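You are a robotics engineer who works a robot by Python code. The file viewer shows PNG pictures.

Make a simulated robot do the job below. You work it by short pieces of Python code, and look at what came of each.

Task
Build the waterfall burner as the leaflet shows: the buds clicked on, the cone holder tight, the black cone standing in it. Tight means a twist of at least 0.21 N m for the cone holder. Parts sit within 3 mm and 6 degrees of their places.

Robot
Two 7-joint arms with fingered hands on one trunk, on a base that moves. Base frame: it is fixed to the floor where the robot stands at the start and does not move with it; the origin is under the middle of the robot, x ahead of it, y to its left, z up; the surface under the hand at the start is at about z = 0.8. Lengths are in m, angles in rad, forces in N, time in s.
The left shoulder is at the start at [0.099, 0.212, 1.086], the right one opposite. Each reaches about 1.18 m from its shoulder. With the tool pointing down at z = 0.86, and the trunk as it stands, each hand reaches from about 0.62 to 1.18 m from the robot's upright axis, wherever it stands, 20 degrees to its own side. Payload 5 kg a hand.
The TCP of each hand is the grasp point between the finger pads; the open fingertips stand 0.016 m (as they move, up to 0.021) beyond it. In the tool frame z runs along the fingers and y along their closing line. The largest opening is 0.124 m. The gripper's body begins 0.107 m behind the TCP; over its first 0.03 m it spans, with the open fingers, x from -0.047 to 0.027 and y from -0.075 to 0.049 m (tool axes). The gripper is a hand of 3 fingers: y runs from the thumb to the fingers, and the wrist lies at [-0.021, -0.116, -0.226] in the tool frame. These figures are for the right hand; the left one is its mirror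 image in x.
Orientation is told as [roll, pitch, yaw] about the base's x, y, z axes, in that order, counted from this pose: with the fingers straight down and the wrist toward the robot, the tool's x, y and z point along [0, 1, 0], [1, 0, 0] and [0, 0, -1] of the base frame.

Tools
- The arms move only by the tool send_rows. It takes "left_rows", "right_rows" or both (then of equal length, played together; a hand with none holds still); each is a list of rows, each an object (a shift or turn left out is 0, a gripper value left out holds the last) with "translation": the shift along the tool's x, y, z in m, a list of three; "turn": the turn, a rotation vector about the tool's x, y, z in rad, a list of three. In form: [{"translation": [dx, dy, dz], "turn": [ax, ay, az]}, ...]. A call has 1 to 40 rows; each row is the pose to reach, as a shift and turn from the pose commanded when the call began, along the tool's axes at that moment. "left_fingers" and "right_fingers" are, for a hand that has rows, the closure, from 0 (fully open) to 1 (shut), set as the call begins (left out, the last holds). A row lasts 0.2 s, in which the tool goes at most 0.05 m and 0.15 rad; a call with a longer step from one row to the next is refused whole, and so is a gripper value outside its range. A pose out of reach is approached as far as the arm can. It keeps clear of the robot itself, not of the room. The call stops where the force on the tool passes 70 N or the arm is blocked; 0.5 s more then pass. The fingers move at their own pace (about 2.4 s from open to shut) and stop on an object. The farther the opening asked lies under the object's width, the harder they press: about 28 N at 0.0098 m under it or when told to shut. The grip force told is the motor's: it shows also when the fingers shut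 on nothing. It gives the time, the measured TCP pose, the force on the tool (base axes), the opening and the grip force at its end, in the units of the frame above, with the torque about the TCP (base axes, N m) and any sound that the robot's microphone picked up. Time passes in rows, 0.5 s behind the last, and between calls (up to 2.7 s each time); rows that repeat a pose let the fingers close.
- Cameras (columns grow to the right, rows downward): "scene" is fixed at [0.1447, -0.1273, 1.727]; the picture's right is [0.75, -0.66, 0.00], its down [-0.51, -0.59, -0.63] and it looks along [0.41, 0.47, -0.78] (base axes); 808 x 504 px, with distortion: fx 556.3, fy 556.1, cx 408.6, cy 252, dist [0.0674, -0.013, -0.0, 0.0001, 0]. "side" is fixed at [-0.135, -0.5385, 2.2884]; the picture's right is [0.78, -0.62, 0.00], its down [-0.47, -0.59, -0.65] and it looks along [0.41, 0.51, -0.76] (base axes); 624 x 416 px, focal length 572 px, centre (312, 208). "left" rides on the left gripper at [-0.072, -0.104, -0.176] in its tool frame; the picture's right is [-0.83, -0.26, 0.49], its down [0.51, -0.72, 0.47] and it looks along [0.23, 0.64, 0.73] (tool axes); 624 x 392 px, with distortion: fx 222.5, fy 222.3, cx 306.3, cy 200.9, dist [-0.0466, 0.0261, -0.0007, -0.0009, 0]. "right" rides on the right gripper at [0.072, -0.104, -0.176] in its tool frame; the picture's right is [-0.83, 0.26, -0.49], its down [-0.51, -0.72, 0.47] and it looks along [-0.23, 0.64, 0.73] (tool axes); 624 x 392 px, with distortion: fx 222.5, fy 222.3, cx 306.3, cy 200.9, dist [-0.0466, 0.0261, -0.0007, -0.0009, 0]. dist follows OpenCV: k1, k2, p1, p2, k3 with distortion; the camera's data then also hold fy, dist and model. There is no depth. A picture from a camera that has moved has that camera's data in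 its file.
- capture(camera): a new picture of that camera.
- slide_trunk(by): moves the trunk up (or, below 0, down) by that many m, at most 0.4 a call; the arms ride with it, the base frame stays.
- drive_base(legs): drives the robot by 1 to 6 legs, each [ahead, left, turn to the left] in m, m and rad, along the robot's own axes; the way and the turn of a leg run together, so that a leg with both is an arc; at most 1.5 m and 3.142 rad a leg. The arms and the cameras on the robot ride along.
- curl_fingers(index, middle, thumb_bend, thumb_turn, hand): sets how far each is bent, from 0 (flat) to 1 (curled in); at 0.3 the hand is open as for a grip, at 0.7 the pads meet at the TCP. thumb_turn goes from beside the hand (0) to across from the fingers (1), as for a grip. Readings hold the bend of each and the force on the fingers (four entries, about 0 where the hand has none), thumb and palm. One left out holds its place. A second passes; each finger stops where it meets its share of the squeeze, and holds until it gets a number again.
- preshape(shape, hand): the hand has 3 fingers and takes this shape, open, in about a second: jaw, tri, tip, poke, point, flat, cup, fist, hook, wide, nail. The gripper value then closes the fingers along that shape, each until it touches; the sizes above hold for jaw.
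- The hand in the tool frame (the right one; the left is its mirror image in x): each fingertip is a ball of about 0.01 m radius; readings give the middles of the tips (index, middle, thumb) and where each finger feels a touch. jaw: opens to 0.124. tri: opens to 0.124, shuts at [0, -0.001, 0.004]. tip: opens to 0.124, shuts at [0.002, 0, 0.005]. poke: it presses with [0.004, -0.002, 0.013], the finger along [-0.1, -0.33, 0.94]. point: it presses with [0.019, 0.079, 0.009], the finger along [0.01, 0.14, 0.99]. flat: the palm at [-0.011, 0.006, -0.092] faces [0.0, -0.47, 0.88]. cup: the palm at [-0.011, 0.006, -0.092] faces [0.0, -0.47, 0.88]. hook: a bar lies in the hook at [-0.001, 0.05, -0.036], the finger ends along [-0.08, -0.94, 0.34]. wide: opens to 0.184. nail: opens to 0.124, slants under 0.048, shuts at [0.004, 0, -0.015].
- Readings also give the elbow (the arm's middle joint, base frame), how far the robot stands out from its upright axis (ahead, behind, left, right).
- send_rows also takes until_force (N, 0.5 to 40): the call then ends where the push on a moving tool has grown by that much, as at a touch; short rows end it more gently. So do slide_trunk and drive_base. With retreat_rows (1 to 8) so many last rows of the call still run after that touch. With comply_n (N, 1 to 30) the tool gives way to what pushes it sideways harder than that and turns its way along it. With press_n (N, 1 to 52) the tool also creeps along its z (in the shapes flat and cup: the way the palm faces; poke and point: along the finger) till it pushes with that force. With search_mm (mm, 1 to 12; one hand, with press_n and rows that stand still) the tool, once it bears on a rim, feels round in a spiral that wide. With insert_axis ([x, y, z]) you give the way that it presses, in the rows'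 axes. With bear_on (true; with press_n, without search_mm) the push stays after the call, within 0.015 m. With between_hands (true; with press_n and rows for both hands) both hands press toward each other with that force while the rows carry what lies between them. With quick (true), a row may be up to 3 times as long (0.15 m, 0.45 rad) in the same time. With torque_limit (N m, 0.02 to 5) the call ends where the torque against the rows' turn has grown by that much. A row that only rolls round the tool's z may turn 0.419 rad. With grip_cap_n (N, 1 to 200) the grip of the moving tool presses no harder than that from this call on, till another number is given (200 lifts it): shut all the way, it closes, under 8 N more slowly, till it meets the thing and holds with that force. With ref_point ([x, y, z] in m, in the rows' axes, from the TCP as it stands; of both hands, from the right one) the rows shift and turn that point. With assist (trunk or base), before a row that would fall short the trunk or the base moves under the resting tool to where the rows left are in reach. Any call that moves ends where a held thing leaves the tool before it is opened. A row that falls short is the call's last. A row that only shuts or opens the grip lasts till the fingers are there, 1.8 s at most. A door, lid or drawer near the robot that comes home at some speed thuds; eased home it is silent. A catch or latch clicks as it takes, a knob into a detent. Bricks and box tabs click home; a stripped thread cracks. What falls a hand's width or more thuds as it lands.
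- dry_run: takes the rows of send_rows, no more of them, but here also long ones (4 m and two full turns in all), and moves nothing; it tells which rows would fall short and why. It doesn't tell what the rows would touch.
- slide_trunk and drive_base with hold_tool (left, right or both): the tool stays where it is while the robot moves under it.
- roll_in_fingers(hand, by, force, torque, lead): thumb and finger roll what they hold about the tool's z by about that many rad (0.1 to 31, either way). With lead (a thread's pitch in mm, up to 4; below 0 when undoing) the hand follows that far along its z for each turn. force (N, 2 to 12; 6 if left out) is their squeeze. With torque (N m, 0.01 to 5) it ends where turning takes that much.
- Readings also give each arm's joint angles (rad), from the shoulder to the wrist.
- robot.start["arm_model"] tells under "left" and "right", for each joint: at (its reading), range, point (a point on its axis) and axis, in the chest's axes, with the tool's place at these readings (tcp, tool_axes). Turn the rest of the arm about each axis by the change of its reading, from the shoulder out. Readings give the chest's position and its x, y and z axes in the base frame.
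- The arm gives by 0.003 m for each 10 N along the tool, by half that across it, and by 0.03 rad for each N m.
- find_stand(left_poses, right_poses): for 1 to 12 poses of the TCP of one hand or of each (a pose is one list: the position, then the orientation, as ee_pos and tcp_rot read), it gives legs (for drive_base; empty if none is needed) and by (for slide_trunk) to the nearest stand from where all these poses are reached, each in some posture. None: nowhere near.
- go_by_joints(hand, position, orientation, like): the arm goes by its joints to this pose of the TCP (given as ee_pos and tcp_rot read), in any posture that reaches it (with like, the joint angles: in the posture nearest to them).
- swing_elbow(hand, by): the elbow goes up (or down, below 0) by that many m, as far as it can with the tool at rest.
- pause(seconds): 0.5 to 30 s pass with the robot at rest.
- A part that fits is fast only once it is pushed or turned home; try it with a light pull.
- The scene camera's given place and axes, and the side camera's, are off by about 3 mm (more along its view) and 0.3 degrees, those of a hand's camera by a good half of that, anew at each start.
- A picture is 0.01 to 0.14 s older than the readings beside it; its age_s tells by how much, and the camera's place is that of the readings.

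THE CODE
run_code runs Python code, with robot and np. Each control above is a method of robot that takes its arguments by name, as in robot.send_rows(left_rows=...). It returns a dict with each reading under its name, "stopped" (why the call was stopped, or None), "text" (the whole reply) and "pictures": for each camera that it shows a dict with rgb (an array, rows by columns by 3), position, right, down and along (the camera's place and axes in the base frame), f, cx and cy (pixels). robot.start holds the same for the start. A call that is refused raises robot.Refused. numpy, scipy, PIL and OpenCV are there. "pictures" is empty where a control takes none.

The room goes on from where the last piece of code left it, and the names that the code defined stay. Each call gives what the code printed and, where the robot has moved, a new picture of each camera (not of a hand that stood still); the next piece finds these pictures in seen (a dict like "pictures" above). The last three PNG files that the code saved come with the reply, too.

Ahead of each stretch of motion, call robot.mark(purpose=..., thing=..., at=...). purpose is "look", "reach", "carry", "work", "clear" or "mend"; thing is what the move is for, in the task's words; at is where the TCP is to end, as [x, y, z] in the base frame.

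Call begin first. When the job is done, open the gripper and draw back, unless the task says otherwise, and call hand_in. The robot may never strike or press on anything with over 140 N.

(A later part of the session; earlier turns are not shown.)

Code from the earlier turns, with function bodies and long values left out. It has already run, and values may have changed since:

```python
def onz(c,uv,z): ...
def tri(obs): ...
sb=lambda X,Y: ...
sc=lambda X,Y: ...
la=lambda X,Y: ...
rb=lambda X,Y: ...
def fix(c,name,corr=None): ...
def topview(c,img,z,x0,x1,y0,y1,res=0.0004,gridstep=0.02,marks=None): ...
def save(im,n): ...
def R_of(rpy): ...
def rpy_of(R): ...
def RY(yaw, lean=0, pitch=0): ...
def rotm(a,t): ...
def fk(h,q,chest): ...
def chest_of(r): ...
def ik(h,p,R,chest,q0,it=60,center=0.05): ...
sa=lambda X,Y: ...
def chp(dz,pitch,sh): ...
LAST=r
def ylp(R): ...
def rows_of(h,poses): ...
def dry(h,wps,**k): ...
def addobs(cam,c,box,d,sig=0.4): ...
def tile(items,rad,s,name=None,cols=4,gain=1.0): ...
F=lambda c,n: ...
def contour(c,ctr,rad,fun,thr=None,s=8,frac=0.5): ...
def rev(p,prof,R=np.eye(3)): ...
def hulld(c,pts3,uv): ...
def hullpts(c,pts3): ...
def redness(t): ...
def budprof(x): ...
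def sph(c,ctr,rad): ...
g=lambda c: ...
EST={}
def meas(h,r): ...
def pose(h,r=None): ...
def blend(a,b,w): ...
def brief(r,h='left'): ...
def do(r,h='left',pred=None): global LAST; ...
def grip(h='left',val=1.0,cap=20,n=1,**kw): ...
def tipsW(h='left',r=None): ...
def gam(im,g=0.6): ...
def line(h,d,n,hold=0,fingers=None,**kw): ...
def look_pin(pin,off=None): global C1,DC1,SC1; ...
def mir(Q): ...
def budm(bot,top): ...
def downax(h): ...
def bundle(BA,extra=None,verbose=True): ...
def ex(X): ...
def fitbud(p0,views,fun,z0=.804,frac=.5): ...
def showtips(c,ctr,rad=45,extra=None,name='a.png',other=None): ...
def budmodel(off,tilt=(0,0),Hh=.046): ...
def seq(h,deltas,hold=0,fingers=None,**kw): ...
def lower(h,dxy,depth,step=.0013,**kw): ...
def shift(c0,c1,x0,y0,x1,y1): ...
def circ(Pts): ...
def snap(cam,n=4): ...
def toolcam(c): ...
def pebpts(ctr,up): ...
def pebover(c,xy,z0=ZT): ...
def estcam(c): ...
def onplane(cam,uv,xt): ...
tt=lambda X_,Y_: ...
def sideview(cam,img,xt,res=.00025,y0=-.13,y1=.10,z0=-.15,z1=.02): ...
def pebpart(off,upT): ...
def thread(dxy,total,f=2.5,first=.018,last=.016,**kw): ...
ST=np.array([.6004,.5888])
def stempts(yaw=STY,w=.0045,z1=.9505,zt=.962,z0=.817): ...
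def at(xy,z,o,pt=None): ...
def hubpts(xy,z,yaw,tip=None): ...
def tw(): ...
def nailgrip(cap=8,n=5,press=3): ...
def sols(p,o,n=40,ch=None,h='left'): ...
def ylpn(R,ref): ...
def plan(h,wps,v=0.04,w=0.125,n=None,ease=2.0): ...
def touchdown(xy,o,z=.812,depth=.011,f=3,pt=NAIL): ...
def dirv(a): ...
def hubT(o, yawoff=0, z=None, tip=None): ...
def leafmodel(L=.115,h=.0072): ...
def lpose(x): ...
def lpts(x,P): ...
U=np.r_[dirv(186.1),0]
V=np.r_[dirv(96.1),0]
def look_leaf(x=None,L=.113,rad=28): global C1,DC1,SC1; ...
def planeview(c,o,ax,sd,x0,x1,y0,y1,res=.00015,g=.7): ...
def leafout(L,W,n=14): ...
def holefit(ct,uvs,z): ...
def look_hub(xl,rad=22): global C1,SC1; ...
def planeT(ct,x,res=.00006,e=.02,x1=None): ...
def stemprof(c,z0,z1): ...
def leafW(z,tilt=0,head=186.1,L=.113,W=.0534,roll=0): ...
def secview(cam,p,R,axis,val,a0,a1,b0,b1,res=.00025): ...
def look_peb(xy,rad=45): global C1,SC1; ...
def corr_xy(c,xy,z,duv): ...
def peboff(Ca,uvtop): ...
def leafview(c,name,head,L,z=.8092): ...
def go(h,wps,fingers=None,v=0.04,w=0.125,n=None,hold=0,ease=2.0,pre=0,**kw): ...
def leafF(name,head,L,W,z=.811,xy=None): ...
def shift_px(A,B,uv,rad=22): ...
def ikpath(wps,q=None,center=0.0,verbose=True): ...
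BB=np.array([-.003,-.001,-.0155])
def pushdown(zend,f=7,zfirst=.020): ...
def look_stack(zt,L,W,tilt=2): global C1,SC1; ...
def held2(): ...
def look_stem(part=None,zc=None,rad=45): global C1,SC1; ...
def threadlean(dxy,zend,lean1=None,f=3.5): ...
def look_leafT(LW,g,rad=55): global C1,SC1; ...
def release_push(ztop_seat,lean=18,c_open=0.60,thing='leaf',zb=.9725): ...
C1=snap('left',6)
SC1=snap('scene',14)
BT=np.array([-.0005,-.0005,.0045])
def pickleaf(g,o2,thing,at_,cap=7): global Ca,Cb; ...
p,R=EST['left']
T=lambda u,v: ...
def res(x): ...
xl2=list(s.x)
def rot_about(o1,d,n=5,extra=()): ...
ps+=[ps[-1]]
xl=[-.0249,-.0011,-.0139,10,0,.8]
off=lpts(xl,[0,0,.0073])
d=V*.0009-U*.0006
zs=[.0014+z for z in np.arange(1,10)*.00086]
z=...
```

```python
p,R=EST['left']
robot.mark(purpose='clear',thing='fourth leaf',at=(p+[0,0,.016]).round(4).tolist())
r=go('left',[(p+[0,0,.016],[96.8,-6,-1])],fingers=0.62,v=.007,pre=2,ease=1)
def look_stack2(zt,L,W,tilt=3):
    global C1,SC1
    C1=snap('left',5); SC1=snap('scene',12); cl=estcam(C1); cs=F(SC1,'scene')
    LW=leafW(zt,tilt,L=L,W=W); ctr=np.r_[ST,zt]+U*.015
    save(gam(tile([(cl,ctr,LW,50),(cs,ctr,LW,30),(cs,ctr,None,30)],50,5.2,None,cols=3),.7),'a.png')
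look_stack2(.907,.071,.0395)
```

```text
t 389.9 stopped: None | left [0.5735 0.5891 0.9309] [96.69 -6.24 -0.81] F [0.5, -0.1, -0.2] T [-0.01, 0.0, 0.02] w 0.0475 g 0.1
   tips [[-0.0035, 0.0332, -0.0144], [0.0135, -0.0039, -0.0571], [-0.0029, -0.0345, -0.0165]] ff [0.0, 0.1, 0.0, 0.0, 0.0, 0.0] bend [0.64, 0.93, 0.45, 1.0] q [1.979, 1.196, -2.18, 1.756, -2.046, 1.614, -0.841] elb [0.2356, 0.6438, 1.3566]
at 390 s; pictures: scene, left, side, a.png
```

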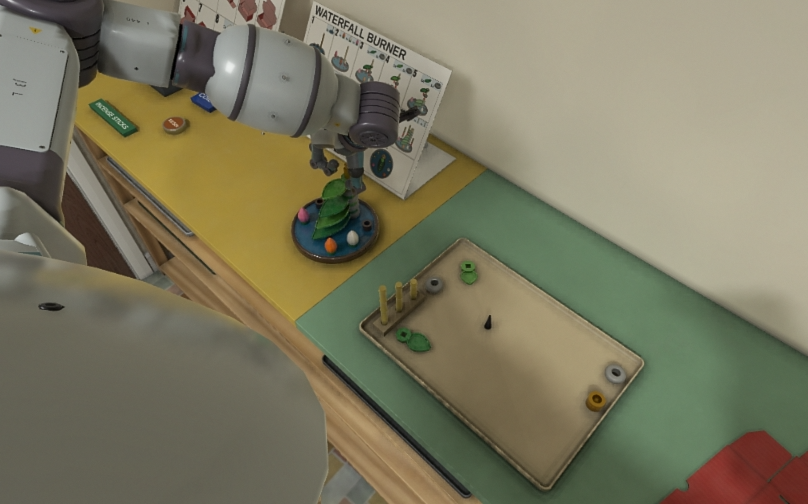

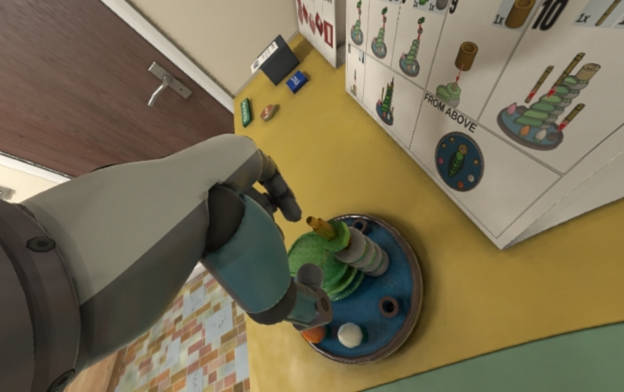

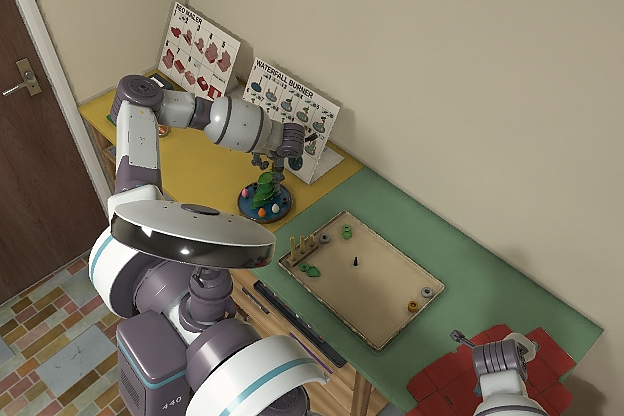

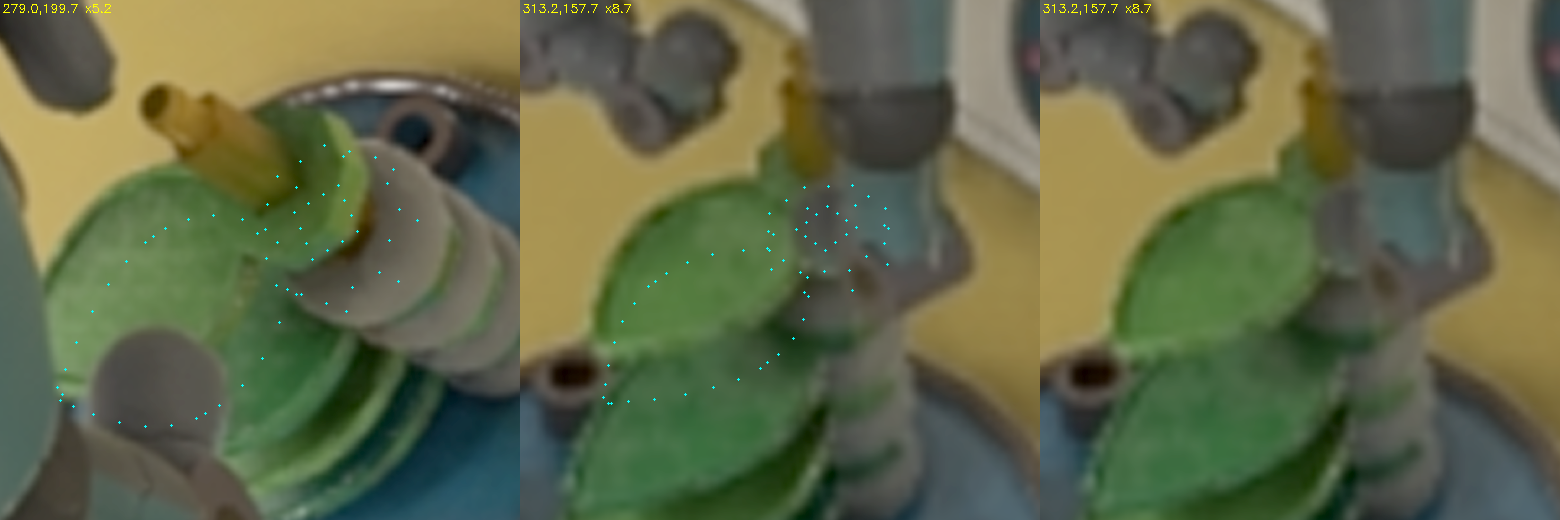

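```python
C1=snap('left',5); SC1=snap('scene',10); cl=estcam(C1); cs=F(SC1,'scene')
LW=leafW(.927,3,L=.07,W=.04); ctr=np.r_[ST,.93]
save(gam(tile([(cl,ctr,stempts(),70),(cs,ctr,None,45)],70,5,None,cols=2),.7),'a.png')
print(LAST['text'])
p,R=EST['left']; print(p+R@BB, ylpn(R,96)); print(tipsW())
```

```text
t: 389.9
left_ee_pos: [0.5735, 0.5891, 0.9309]
left_tcp_rot: [0.109, -0.014, 1.686]
left_force: [0.5, -0.1, -0.2]
left_torque: [-0.01, 0.0, 0.02]
left_grip_width: 0.0475
left_grasp_force: 0.1
left_shape: nail
left_bend: [0.64, 0.93, 0.45, 1.0]
left_finger forces: [0.0, 0.1, 0.0, 0.0, 0.0, 0.0]
left_fingertips: [[-0.0035, 0.0332, -0.0144], [0.0135, -0.0039, -0.0571], [-0.0029, -0.0345, -0.0165]]
left_joint angles: [1.979, 1.196, -2.18, 1.756, -2.046, 1.614, -0.841]
left_elbow: [0.2356, 0.6438, 1.3566]
right_ee_pos: [0.5591, -0.3595, 1.0583]
right_tcp_rot: [0.0, 0.0, 0.0]
right_force: [0.2, -0.3, 0.4]
right_torque: [0.01, -0.03, 0.0]
right_grip_width: 0.1236
right_grasp_force: 0.0
right_shape: jaw
right_bend: [0.3, 0.3, 0.3, 0.97]
right_finger forces: [0.1, 0.0, 0.1, 0.0, 0.0, 0.0]
right_fingertips: [[0.0088, 0.0714, 0.0038], [-0.0158, 0.072, 0.0048], [0.001, -0.0717, 0.0022]]
right_joint angles: [1.408, 1.45, -1.288, 2.285, 0.923, -1.094, 0.977]
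right_elbow: [0.1183, -0.6831, 1.3186]
left joints allow a turn about the tool's z of: [1.745, -4.189]
trunk travel left (down, up): [-0.529, 0.035]
robot x, y, heading: [0.001, 0.0023, -0.002]
stands out: [0.698, 0.26, 0.733, 0.765]
chest position: [0.0131, 0.0013, 1.3501]
chest axes: [[0.9679, -0.0001, -0.2513], [0.0001, 1.0, 0.0], [0.2513, 0.0, 0.9679]]
[0.5783 0.5885 0.9463] [96.7443 -6.1224 -0.9035]
[[0.5748 0.6225 0.9457]
 [0.5669 0.5835 0.9894]
 [0.5822 0.5552 0.9468]]
at 390 s; pictures: a.png
```

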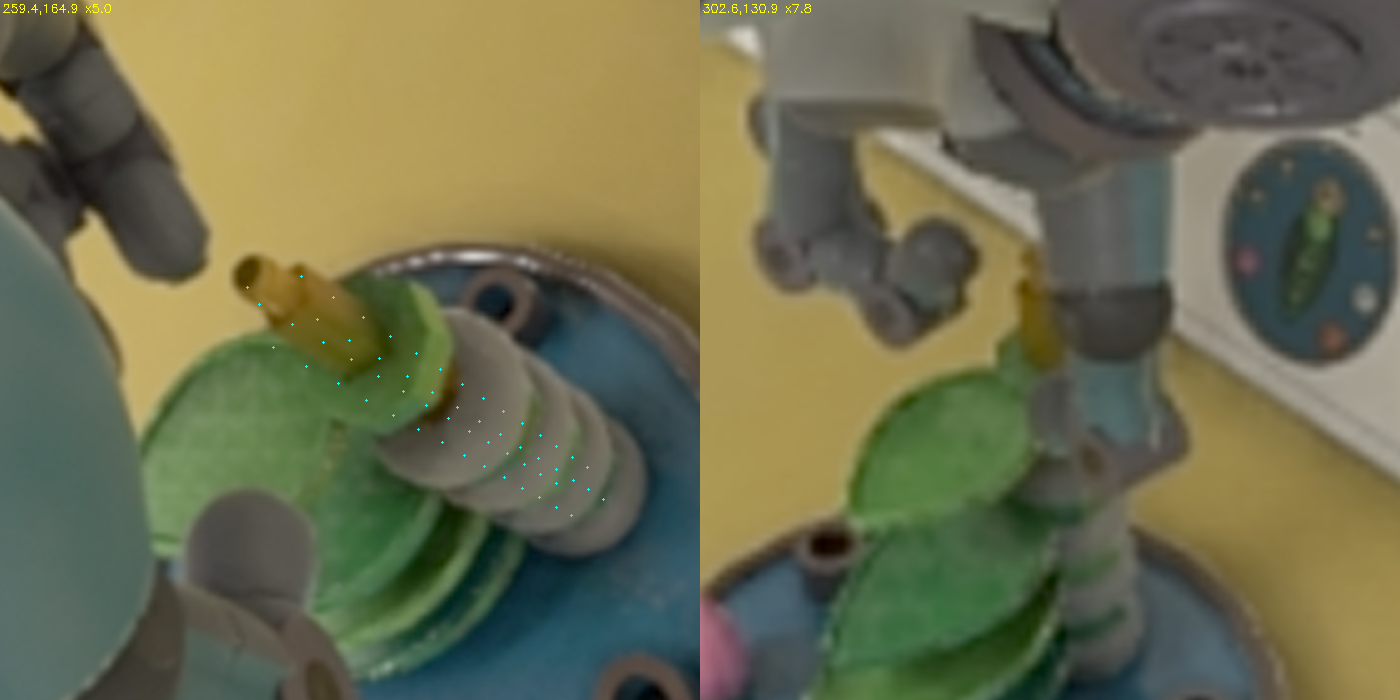

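```python
o3=[96.1,12,-1]; xy=ST-U[:2]*.0005+V[:2]*.0012
robot.mark(purpose='work',thing='leaf 4',at=at(xy,.907+.011,o3,BB).round(4).tolist())
r=go('left',[(at(xy,.946,o3,BB),o3)],fingers=0.905,v=.006,w=.07,ease=1.5,hold=1)
p,R=EST['left']; print('BB - stem',(p+R@BB)-np.r_[ST,0])
if r['stopped'] is None and np.linalg.norm(r['left_force'])<2.5:
    r=pushdown(.907+.011-.005)
C1=snap('left',5); SC1=snap('scene',10); cl=estcam(C1); cs=F(SC1,'scene'); ctr=np.r_[ST,.91]
save(gam(tile([(cl,ctr,None,70),(cs,ctr,None,45)],70,5,None,cols=2),.7),'a.png')
```

```text
t 392.0 stopped: None | left [0.6003 0.5917 0.9301] [96.33 11.69 -0.76] F [-0.9, 0.1, -0.5] T [0.02, 0.01, 0.0] w 0.0124 g 0.1
   tips [[-0.0065, 0.0131, -0.016], [0.0128, -0.0056, -0.0593], [-0.0027, -0.0161, -0.0189]] ff [0.6, 0.0, 0.0, 0.1, 0.2, 0.1] bend [0.74, 0.94, 0.5, 1.0] q [1.908, 1.278, -2.11, 1.861, -2.295, 1.487, -0.62] elb [0.2005, 0.6618, 1.3409]
   >> left_touch: [[-0.0058, 0.0049, -0.0157], -, -]
BB - stem [0.0001 0.0015 0.9459]
t 395.6 stopped: stopped in row 15 (left hand): the force on the tool changed by as much as was asked; the commanded pose now lies on the row's line, as far along as the tool got | left [0.6012 0.5903 0.9029] [96.32 11.86 -0.82] F [-0.5, -0.6, 3.2] T [-0.01, -0.02, 0.01] w 0.0108 g 0.0
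   tips [[-0.0047, 0.0158, -0.0142], [0.0134, -0.005, -0.0566], [-0.0033, -0.0165, -0.0159]] ff [0.1, 0.0, 0.1, 0.1, 2.3, 0.1] bend [0.73, 0.93, 0.5, 1.0] q [1.859, 1.255, -2.114, 1.833, -2.313, 1.45, -0.588] elb [0.212, 0.6595, 1.332]
   >> left_touch: [-, -, [0.0014, -0.0078, -0.0057]]
   >> stopped in row 15 (left hand): the force on the tool changed by as much as was asked; the commanded pose now lies on the row's line, as far along as the tool got
   touch world [None, None, [0.5996, 0.5822, 0.9081]] tips z [0.918  0.9189]
nail underside z 0.9076701324377836
at 396 s; pictures: scene, left, side, a.png
```

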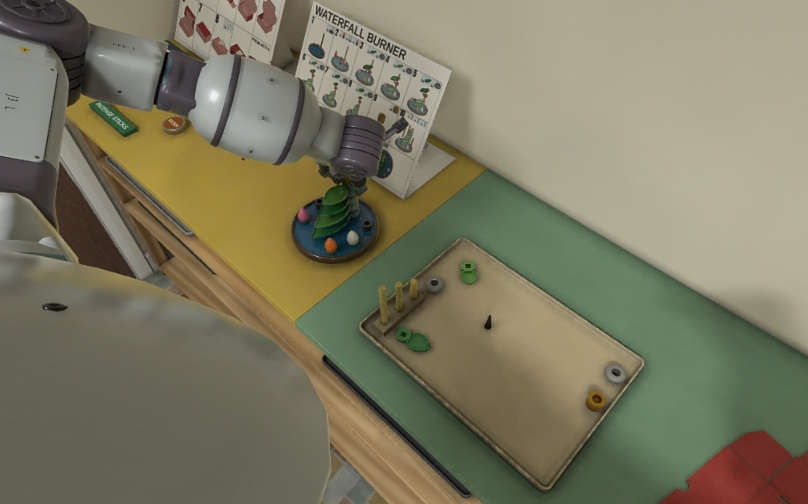

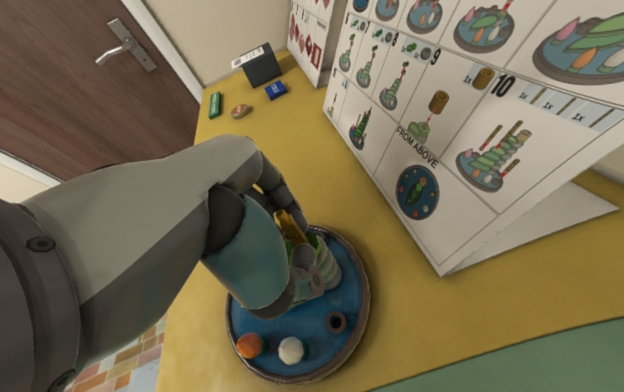

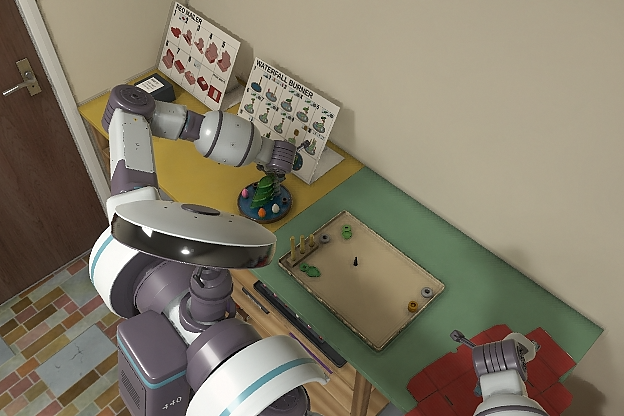

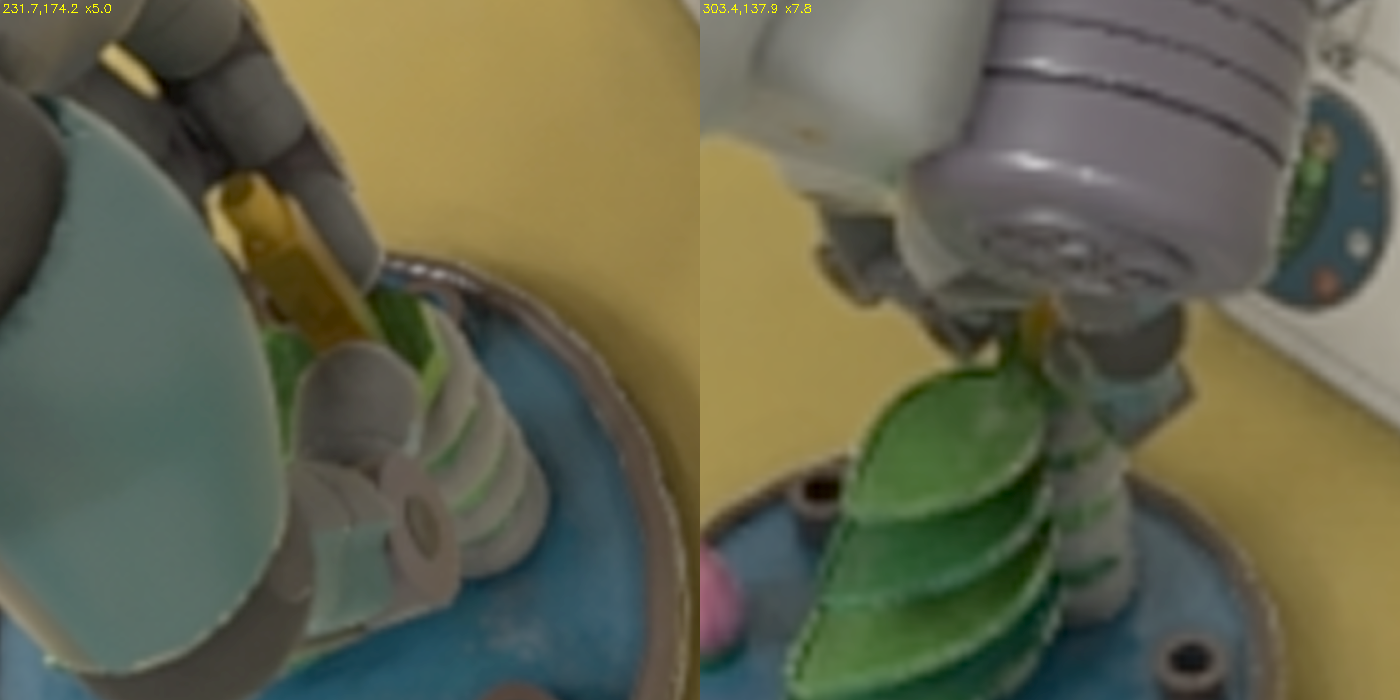

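```python
SC1=snap('scene',12); cs=F(SC1,'scene')
im=planeview(cs,np.array([0,0,.812]),np.array([1.,0,0]),np.array([0,1.,0]),.43,.76,.20,.40,res=.00025)
save(im,'a.png')
```

```text
at 396 s; pictures: a.png
```

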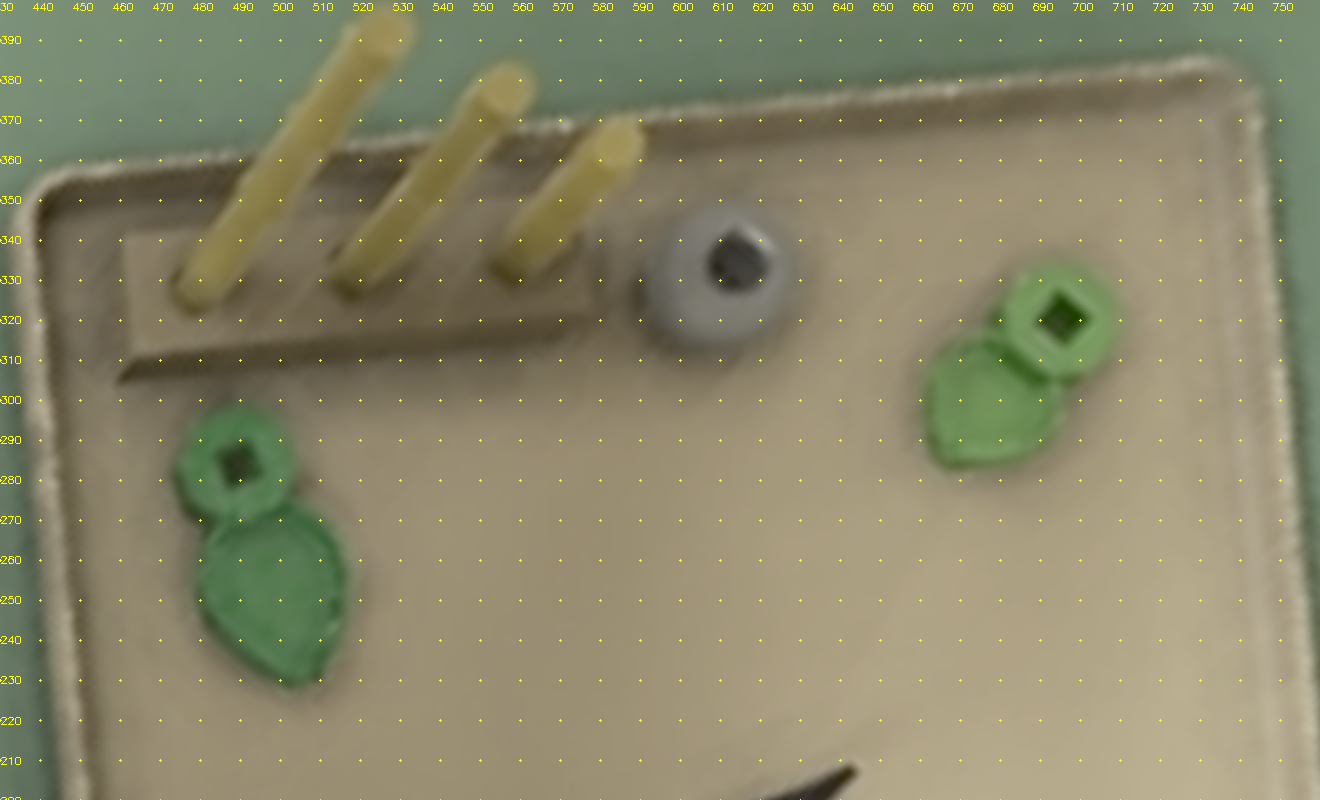

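```python
xyP=np.array([0.6117,0.3312]); oP=[228,0,0]
p,R=EST['left']
wA=[(p+[0,0,.045],[96.3,10,-1]),(np.array([.603,.583,.978]),[100,6,-1]),(np.array([.612,.52,.992]),[135,2,0]),(np.array([.618,.37,.965]),[215,0,0]),(at(xyP,.925,oP,BT),oP)]
ikpath([('a',p_,o_) for p_,o_ in wA]+[('h',at(xyP,.816,oP,BT),oP)])
dry('left',wA,v=.035,w=.13)
```

```text
a err 0.0000 margin 0.45 [ 1.93  1.28 -2.09  1.86 -2.26  1.53 -0.67] elbow [0.2  0.66 1.34]
a err 0.0000 margin 0.37 [ 1.97  1.25 -2.06  1.83 -2.15  1.64 -0.7 ] elbow [0.22 0.66 1.35]
a err 0.0000 margin 0.13 [ 1.91  1.05 -1.96  1.63 -1.71  1.88 -0.21] elbow [0.3  0.61 1.35]
a err 0.0000 margin 0.10 [ 1.74  0.96 -1.78  1.44 -1.02  1.61  1.03] elbow [0.33 0.59 1.31]
a err 0.0000 margin 0.41 [ 1.69  0.97 -1.78  1.5  -0.99  1.42  1.23] elbow [0.33 0.59 1.3 ]
h err 0.0000 margin 0.59 [ 1.56  0.89 -1.81  1.36 -1.01  1.32  1.11] elbow [0.35 0.56 1.25]
22 rows: every row is in reach
left fingertips at the last pose, as now bent (base frame): [[0.597, 0.322, 0.941], [0.624, 0.326, 0.984], [0.62, 0.345, 0.943]]
at 396 s; pictures: scene, side
```

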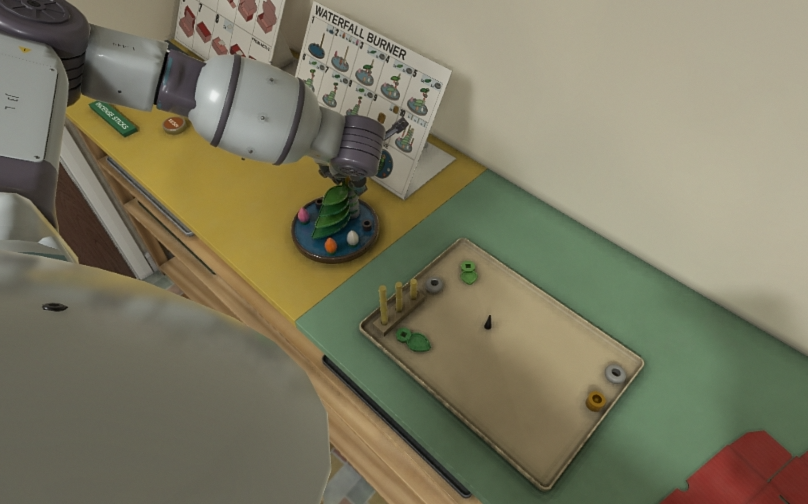

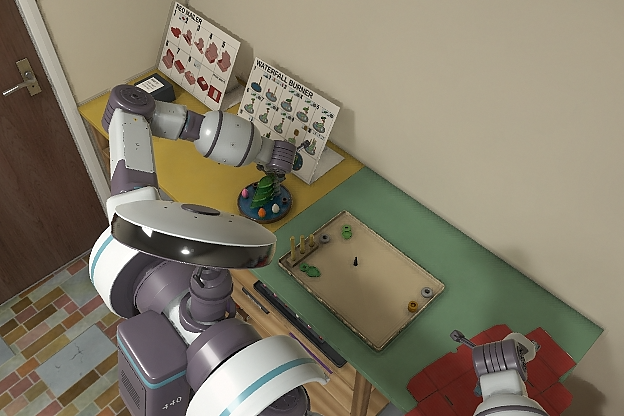

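```python
robot.mark(purpose='clear',thing='leaf 4',at=[.603,.583,.978])
r=go('left',wA[:2],fingers=0.72,v=.018,ease=1.5)
robot.mark(purpose='reach',thing='pebble 5',at=at(xyP,.816,oP,BT).round(4).tolist())
r=go('left',wA[2:],v=.04,w=.135)
r=do(robot.preshape(shape='tip',hand='left'))
r=go('left',[(at(xyP,.842,oP,BT),oP)],fingers=0.66,v=.011,hold=1)
print(tipsW())
look_peb(xyP,rad=55)
```

```text
t 397.4 stopped: None | left [0.6017 0.583  0.9766] [100.05   6.19  -0.92] F [-0.1, 0.1, -1.1] T [0.01, -0.01, 0.0] w 0.0349 g 0.0
   tips [[-0.0048, 0.0269, -0.0141], [0.0134, -0.005, -0.0566], [-0.0018, -0.0285, -0.0164]] ff [0.0, 0.0, 0.1, 0.0, 0.0, 0.0] bend [0.7, 0.93, 0.5, 1.0] q [1.943, 1.255, -2.032, 1.834, -2.159, 1.642, -0.7] elb [0.2122, 0.6528, 1.3509]
t 401.5 stopped: None | left [0.6124 0.3316 0.9284] [-132.01    0.23    0.4 ] F [1.0, 0.5, 0.1] T [0.03, 0.02, -0.02] w 0.0349 g 0.1
   tips [[-0.0048, 0.0269, -0.0141], [0.0134, -0.005, -0.0566], [-0.0018, -0.0285, -0.0164]] ff [0.1, 0.0, 0.0, 0.0, 0.1, 0.0] bend [0.7, 0.93, 0.5, 1.0] q [1.721, 0.962, -1.836, 1.491, -0.967, 1.403, 1.211] elb [0.3321, 0.5853, 1.3085]
t 402.4 stopped: None | left [0.6125 0.3317 0.9282] [-132.12   -0.      0.34] F [-0.3, 0.4, 1.2] T [0.0, 0.01, -0.01] w 0.1211 g 0.1
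   tips [[-0.0001, 0.07, 0.0038], [0.0134, -0.005, -0.0566], [-0.0007, -0.0706, 0.0023]] ff [0.0, 0.0, 0.1, 0.0, 0.0, 0.0] bend [0.31, 0.93, 0.32, 0.97] q [1.721, 0.963, -1.834, 1.491, -0.967, 1.403, 1.208] elb [0.3301, 0.5868, 1.3036]
t 405.0 stopped: None | left [0.6105 0.3301 0.8469] [-132.12   -0.     -0.17] F [-0.6, 0.3, 0.0] T [0.02, -0.04, 0.0] w 0.0418 g 0.2
   tips [[-0.0014, 0.0308, 0.0052], [0.0133, -0.0039, -0.0575], [0.0002, -0.0311, 0.003]] ff [0.1, 0.0, 0.0, 0.1, 0.0, 0.0] bend [0.56, 0.93, 0.57, 1.0] q [1.602, 0.909, -1.836, 1.395, -0.983, 1.335, 1.126] elb [0.3418, 0.5672, 1.2658]
[[0.5894 0.3084 0.8415]
 [0.6237 0.3243 0.9042]
 [0.6321 0.3532 0.8437]]
at 405 s; pictures: scene, left, side, a.png
```

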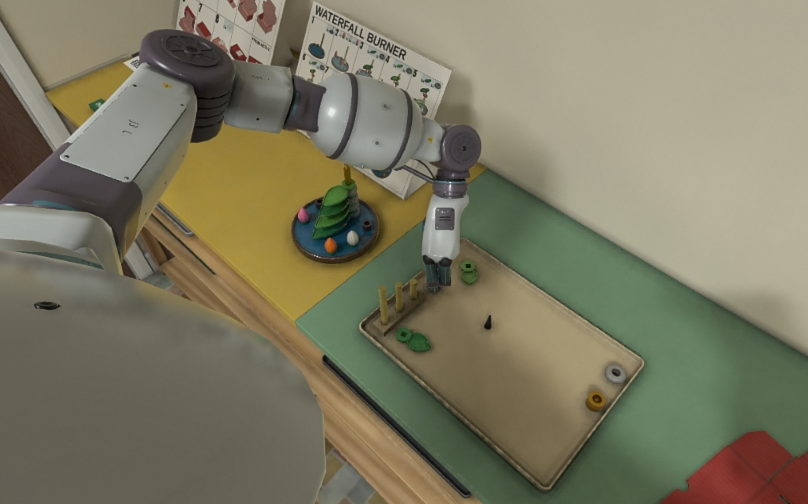

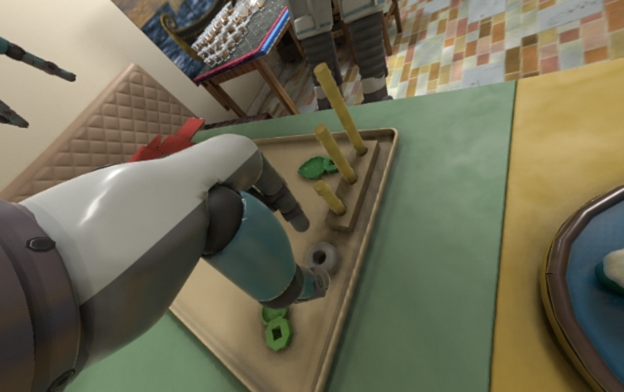

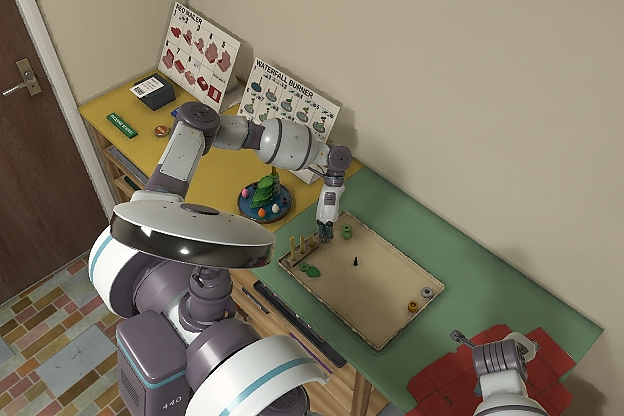

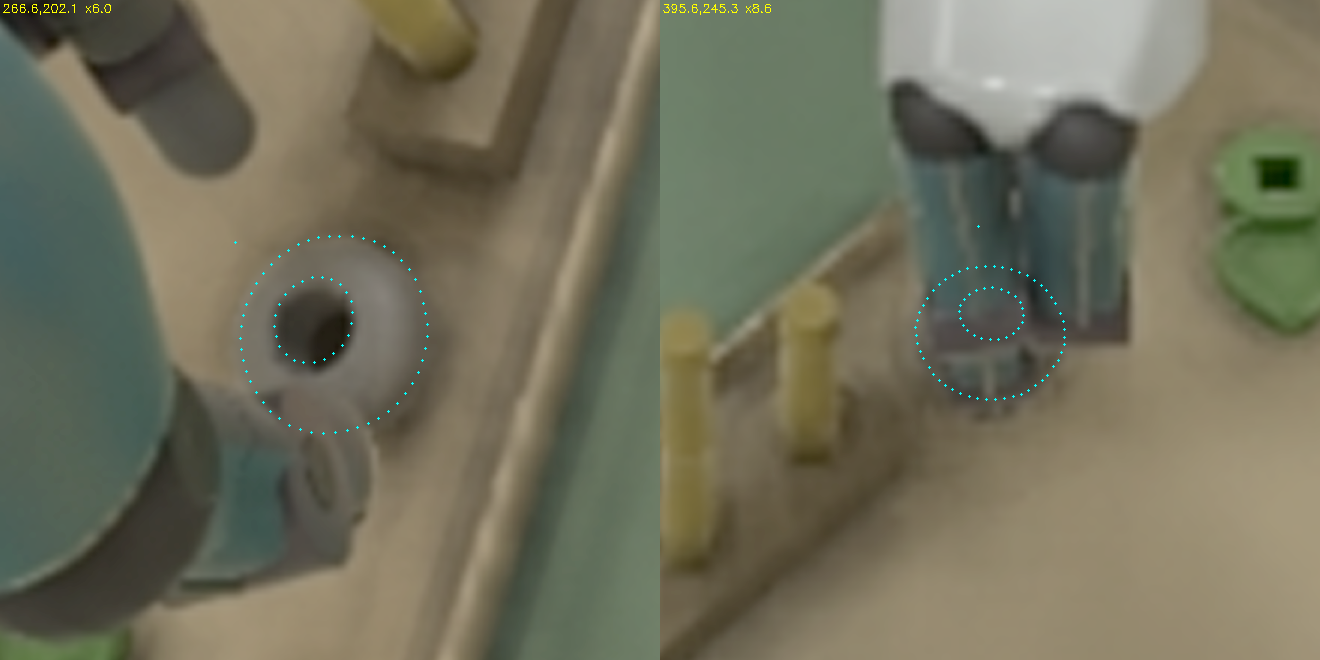

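```python
xy2=corr_xy(estcam(C1),xyP,.8185,(-0.2,1.3)); print(xy2)
oP=[223,0,0]
r=touchdown(xy2,oP,z=.824,depth=.012,pt=BT)
p,R=EST['left']; print('BT',p+R@BT)
if (p+R@BT)[2]<.8175:
    r=nailgrip(6,6,3)
    Ca=snap('left',5)
    if held2():
        robot.mark(purpose='carry',thing='pebble 5',at=[.6004,.5888,.923])
        r=seq('left',[[0,0,d_] for d_ in (.001,.0025,.0045,.007,.010,.014,.020)],hold=1); tw()
    Cb=snap('left',6)
    o_=np.array([-.0003,0,.0085])
    save(gam(tile([(toolcam(Ca),o_,pebpart(o_,[0,0,-1]),40),(toolcam(Cb),o_,pebpart(o_,[0,0,-1]),40)],40,8,None,cols=2),.7),'a.png')
```

```text
[0.613  0.3316]
t 407.6 stopped: stopped in row 10 (left hand): the force on the tool changed by as much as was asked; the commanded pose now lies on the row's line, as far along as the tool got | left [0.6114 0.3294 0.8198] [-136.94    0.46   -0.23] F [-0.1, -0.6, 1.3] T [-0.03, -0.04, 0.01] w 0.0423 g 0.0
   tips [[-0.0014, 0.0308, 0.0052], [0.0133, -0.0039, -0.0575], [0.0005, -0.0317, 0.0041]] ff [0.0, 0.0, 0.0, 0.1, 0.4, 0.0] bend [0.56, 0.93, 0.56, 1.0] q [1.571, 0.864, -1.841, 1.337, -1.004, 1.365, 1.045] elb [0.355, 0.5533, 1.2553]
   >> stopped in row 10 (left hand): the force on the tool changed by as much as was asked; the commanded pose now lies on the row's line, as far along as the tool got
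   touch world [] tips z [0.8147 0.8156]
BT [0.6114 0.3301 0.8153]
t 409.7 stopped: None | left [0.6119 0.3295 0.8198] [-136.88    0.4    -0.46] F [-0.4, -1.1, 2.6] T [0.03, 0.02, 0.02] w 0.0291 g 6.3
   tips [[-0.0019, 0.0232, 0.0051], [0.0122, -0.0049, -0.0704], [0.0005, -0.026, 0.0021]] ff [6.7, 0.0, 0.1, 0.0, 5.5, 0.0] bend [0.6, 1.0, 0.6, 1.0] q [1.569, 0.862, -1.84, 1.333, -1.002, 1.367, 1.044] elb [0.3568, 0.5519, 1.2535]
   >> left_mean force: [-0.18, -0.58, 2.98]
   >> left_touch: [[-0.0014, 0.0194, 0.0077], -, [-0.0007, -0.0178, 0.0061]]
   touch world [[0.5967, 0.3173, 0.8123], None, [0.6243, 0.3422, 0.8136]] tips z [0.8149 0.8175]
t 411.5 stopped: None | left [0.6114 0.3312 0.8382] [-136.82    0.4    -0.17] F [0.3, 0.3, 1.3] T [-0.02, -0.01, 0.02] w 0.0291 g 6.0
   tips [[-0.0019, 0.0232, 0.0051], [0.0126, -0.0045, -0.0711], [0.0005, -0.026, 0.0021]] ff [5.1, 0.0, 0.0, 0.0, 4.8, 0.0] bend [0.6, 1.0, 0.6, 1.0] q [1.592, 0.881, -1.834, 1.365, -1.004, 1.381, 1.065] elb [0.3516, 0.5593, 1.2626]
   >> left_touch: [[-0.0006, 0.0155, 0.0051], -, [-0.0001, -0.0177, 0.0054]]
   touch world [[0.5999, 0.3202, 0.834], None, [0.6244, 0.3425, 0.8335]] tips z [0.834  0.8368]
at 412 s; pictures: scene, left, side, a.png
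```

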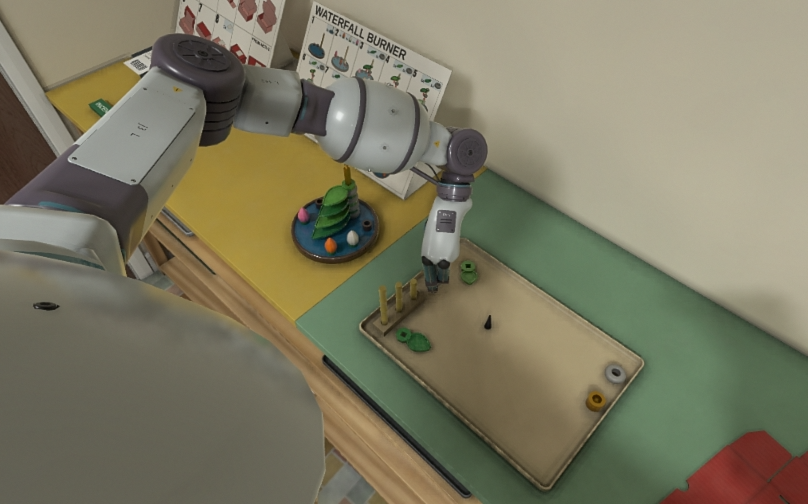

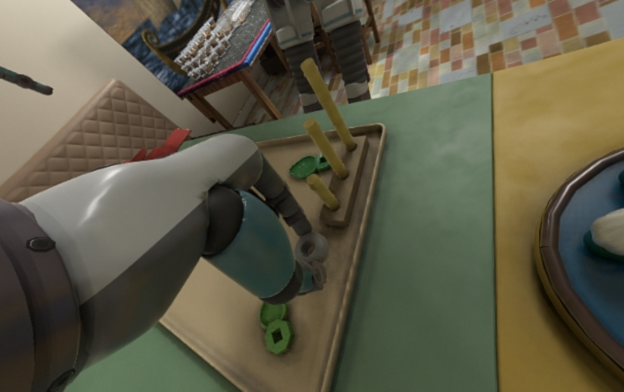

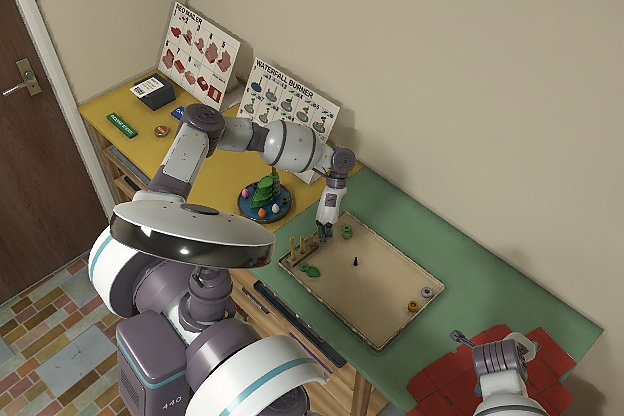

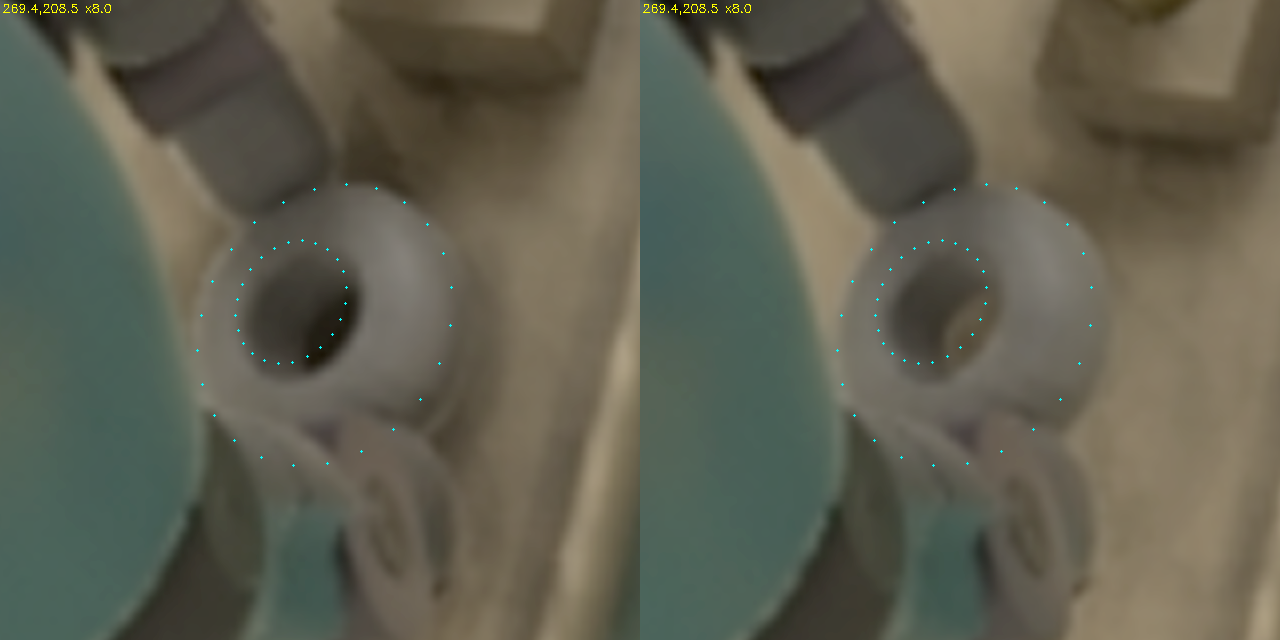

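```python
o1=peboff(Ca,(307.0,247.75)); print(o1)
ct=toolcam(Cb); off=onz(ct,np.array([307.6,247.9]),o1[2]-.0073)+[0,0,.0073]; print(off)
oS=[125,6,0]; tgt=ST+np.array([0,.001])
p,R=EST['left']
w=[(p+[.003,0,.06],[220,0,0]),(np.array([.622,.36,.965]),[205,1,0]),(np.array([.608,.545,.998]),[135,5,0]),(at(tgt,.9755,oS,off),oS)]
r=go('left',w,v=.03,w=.11,ease=2.5,hold=1)
look_stem(pebpart(off,[0,0,-1]))
```

```text
[-0.001  -0.0023  0.0086]
[-0.0016 -0.0027  0.0086]
t 416.1 stopped: None | left [0.5971 0.5914 0.9841] [125.2    5.96   0.12] F [-0.6, 0.3, 0.2] T [-0.04, 0.01, 0.03] w 0.0283 g 6.8
   tips [[-0.0019, 0.0232, 0.0051], [0.0128, -0.0031, -0.0709], [-0.0011, -0.0256, 0.0037]] ff [5.1, 0.0, 0.1, 0.0, 5.0, 0.1] bend [0.6, 1.0, 0.61, 1.0] q [1.988, 1.168, -2.082, 1.695, -1.901, 1.758, -0.384] elb [0.2484, 0.6407, 1.3634]
   >> left_touch: [[-0.0018, 0.0155, 0.0059], -, [-0.0009, -0.0171, 0.0059]]
part centre - stem [0.0001 0.0014 0.9756]
at 416 s; pictures: scene, left, side, a.png
```

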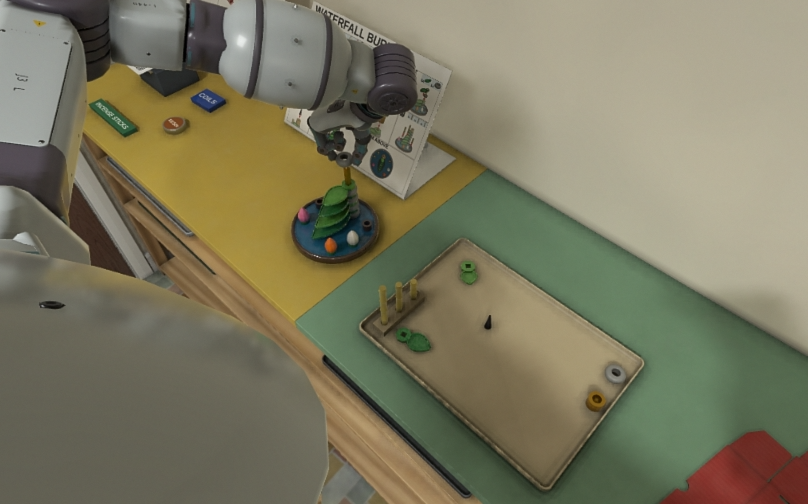

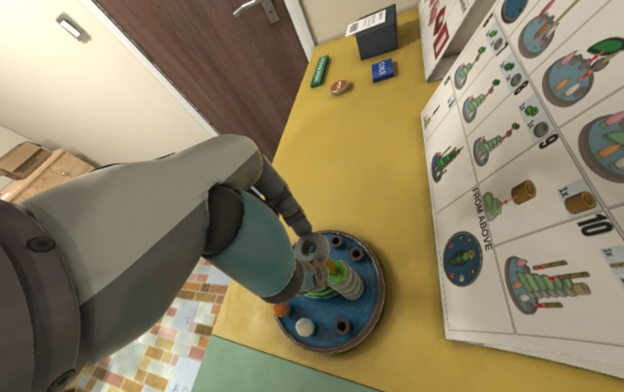

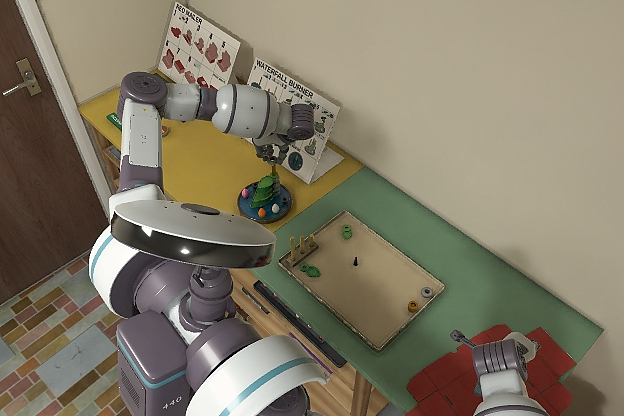

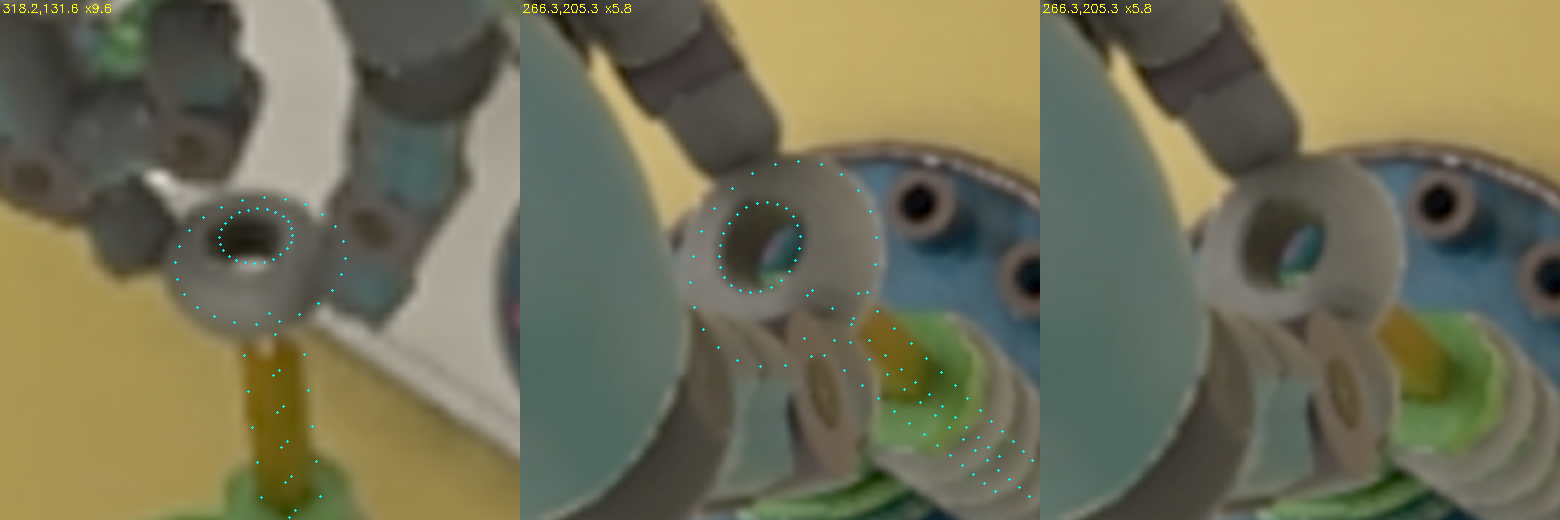

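```python
ps=rot_about([125,0,0],[.0009,-.0007,-.004],n=4,extra=[np.array([0,0,-z]) for z in (.002,.004,.006,.008,.010,.0115,.0115)])
r=do(robot.send_rows(left_rows=rows_of('left',ps),until_force=3.5),'left',ps[-1]); tw()
look_stem(pebpart(off,[0,0,-1]),rad=25)
```

```text
t 418.6 stopped: None | left [0.5988 0.5907 0.9684] [124.85   0.23   0.23] F [-0.2, 0.0, -0.9] T [0.01, 0.0, 0.02] w 0.0291 g 6.3
   tips [[-0.0019, 0.0232, 0.0051], [0.0128, -0.0031, -0.0709], [-0.0007, -0.0253, 0.0026]] ff [5.4, 0.0, 0.0, 0.1, 5.1, 0.0] bend [0.6, 1.0, 0.6, 1.0] q [1.957, 1.136, -2.073, 1.616, -1.831, 1.754, -0.471] elb [0.2628, 0.6321, 1.358]
   >> left_touch: [[-0.0015, 0.0162, 0.0062], -, [-0.0015, -0.0172, 0.006]]
   touch world [[0.5907, 0.6049, 0.9623], None, [0.6098, 0.5775, 0.9626]] tips z [0.9634 0.966 ]
part centre - stem [0.0012 0.0007 0.96  ]
at 419 s; pictures: scene, left, side, a.png
```

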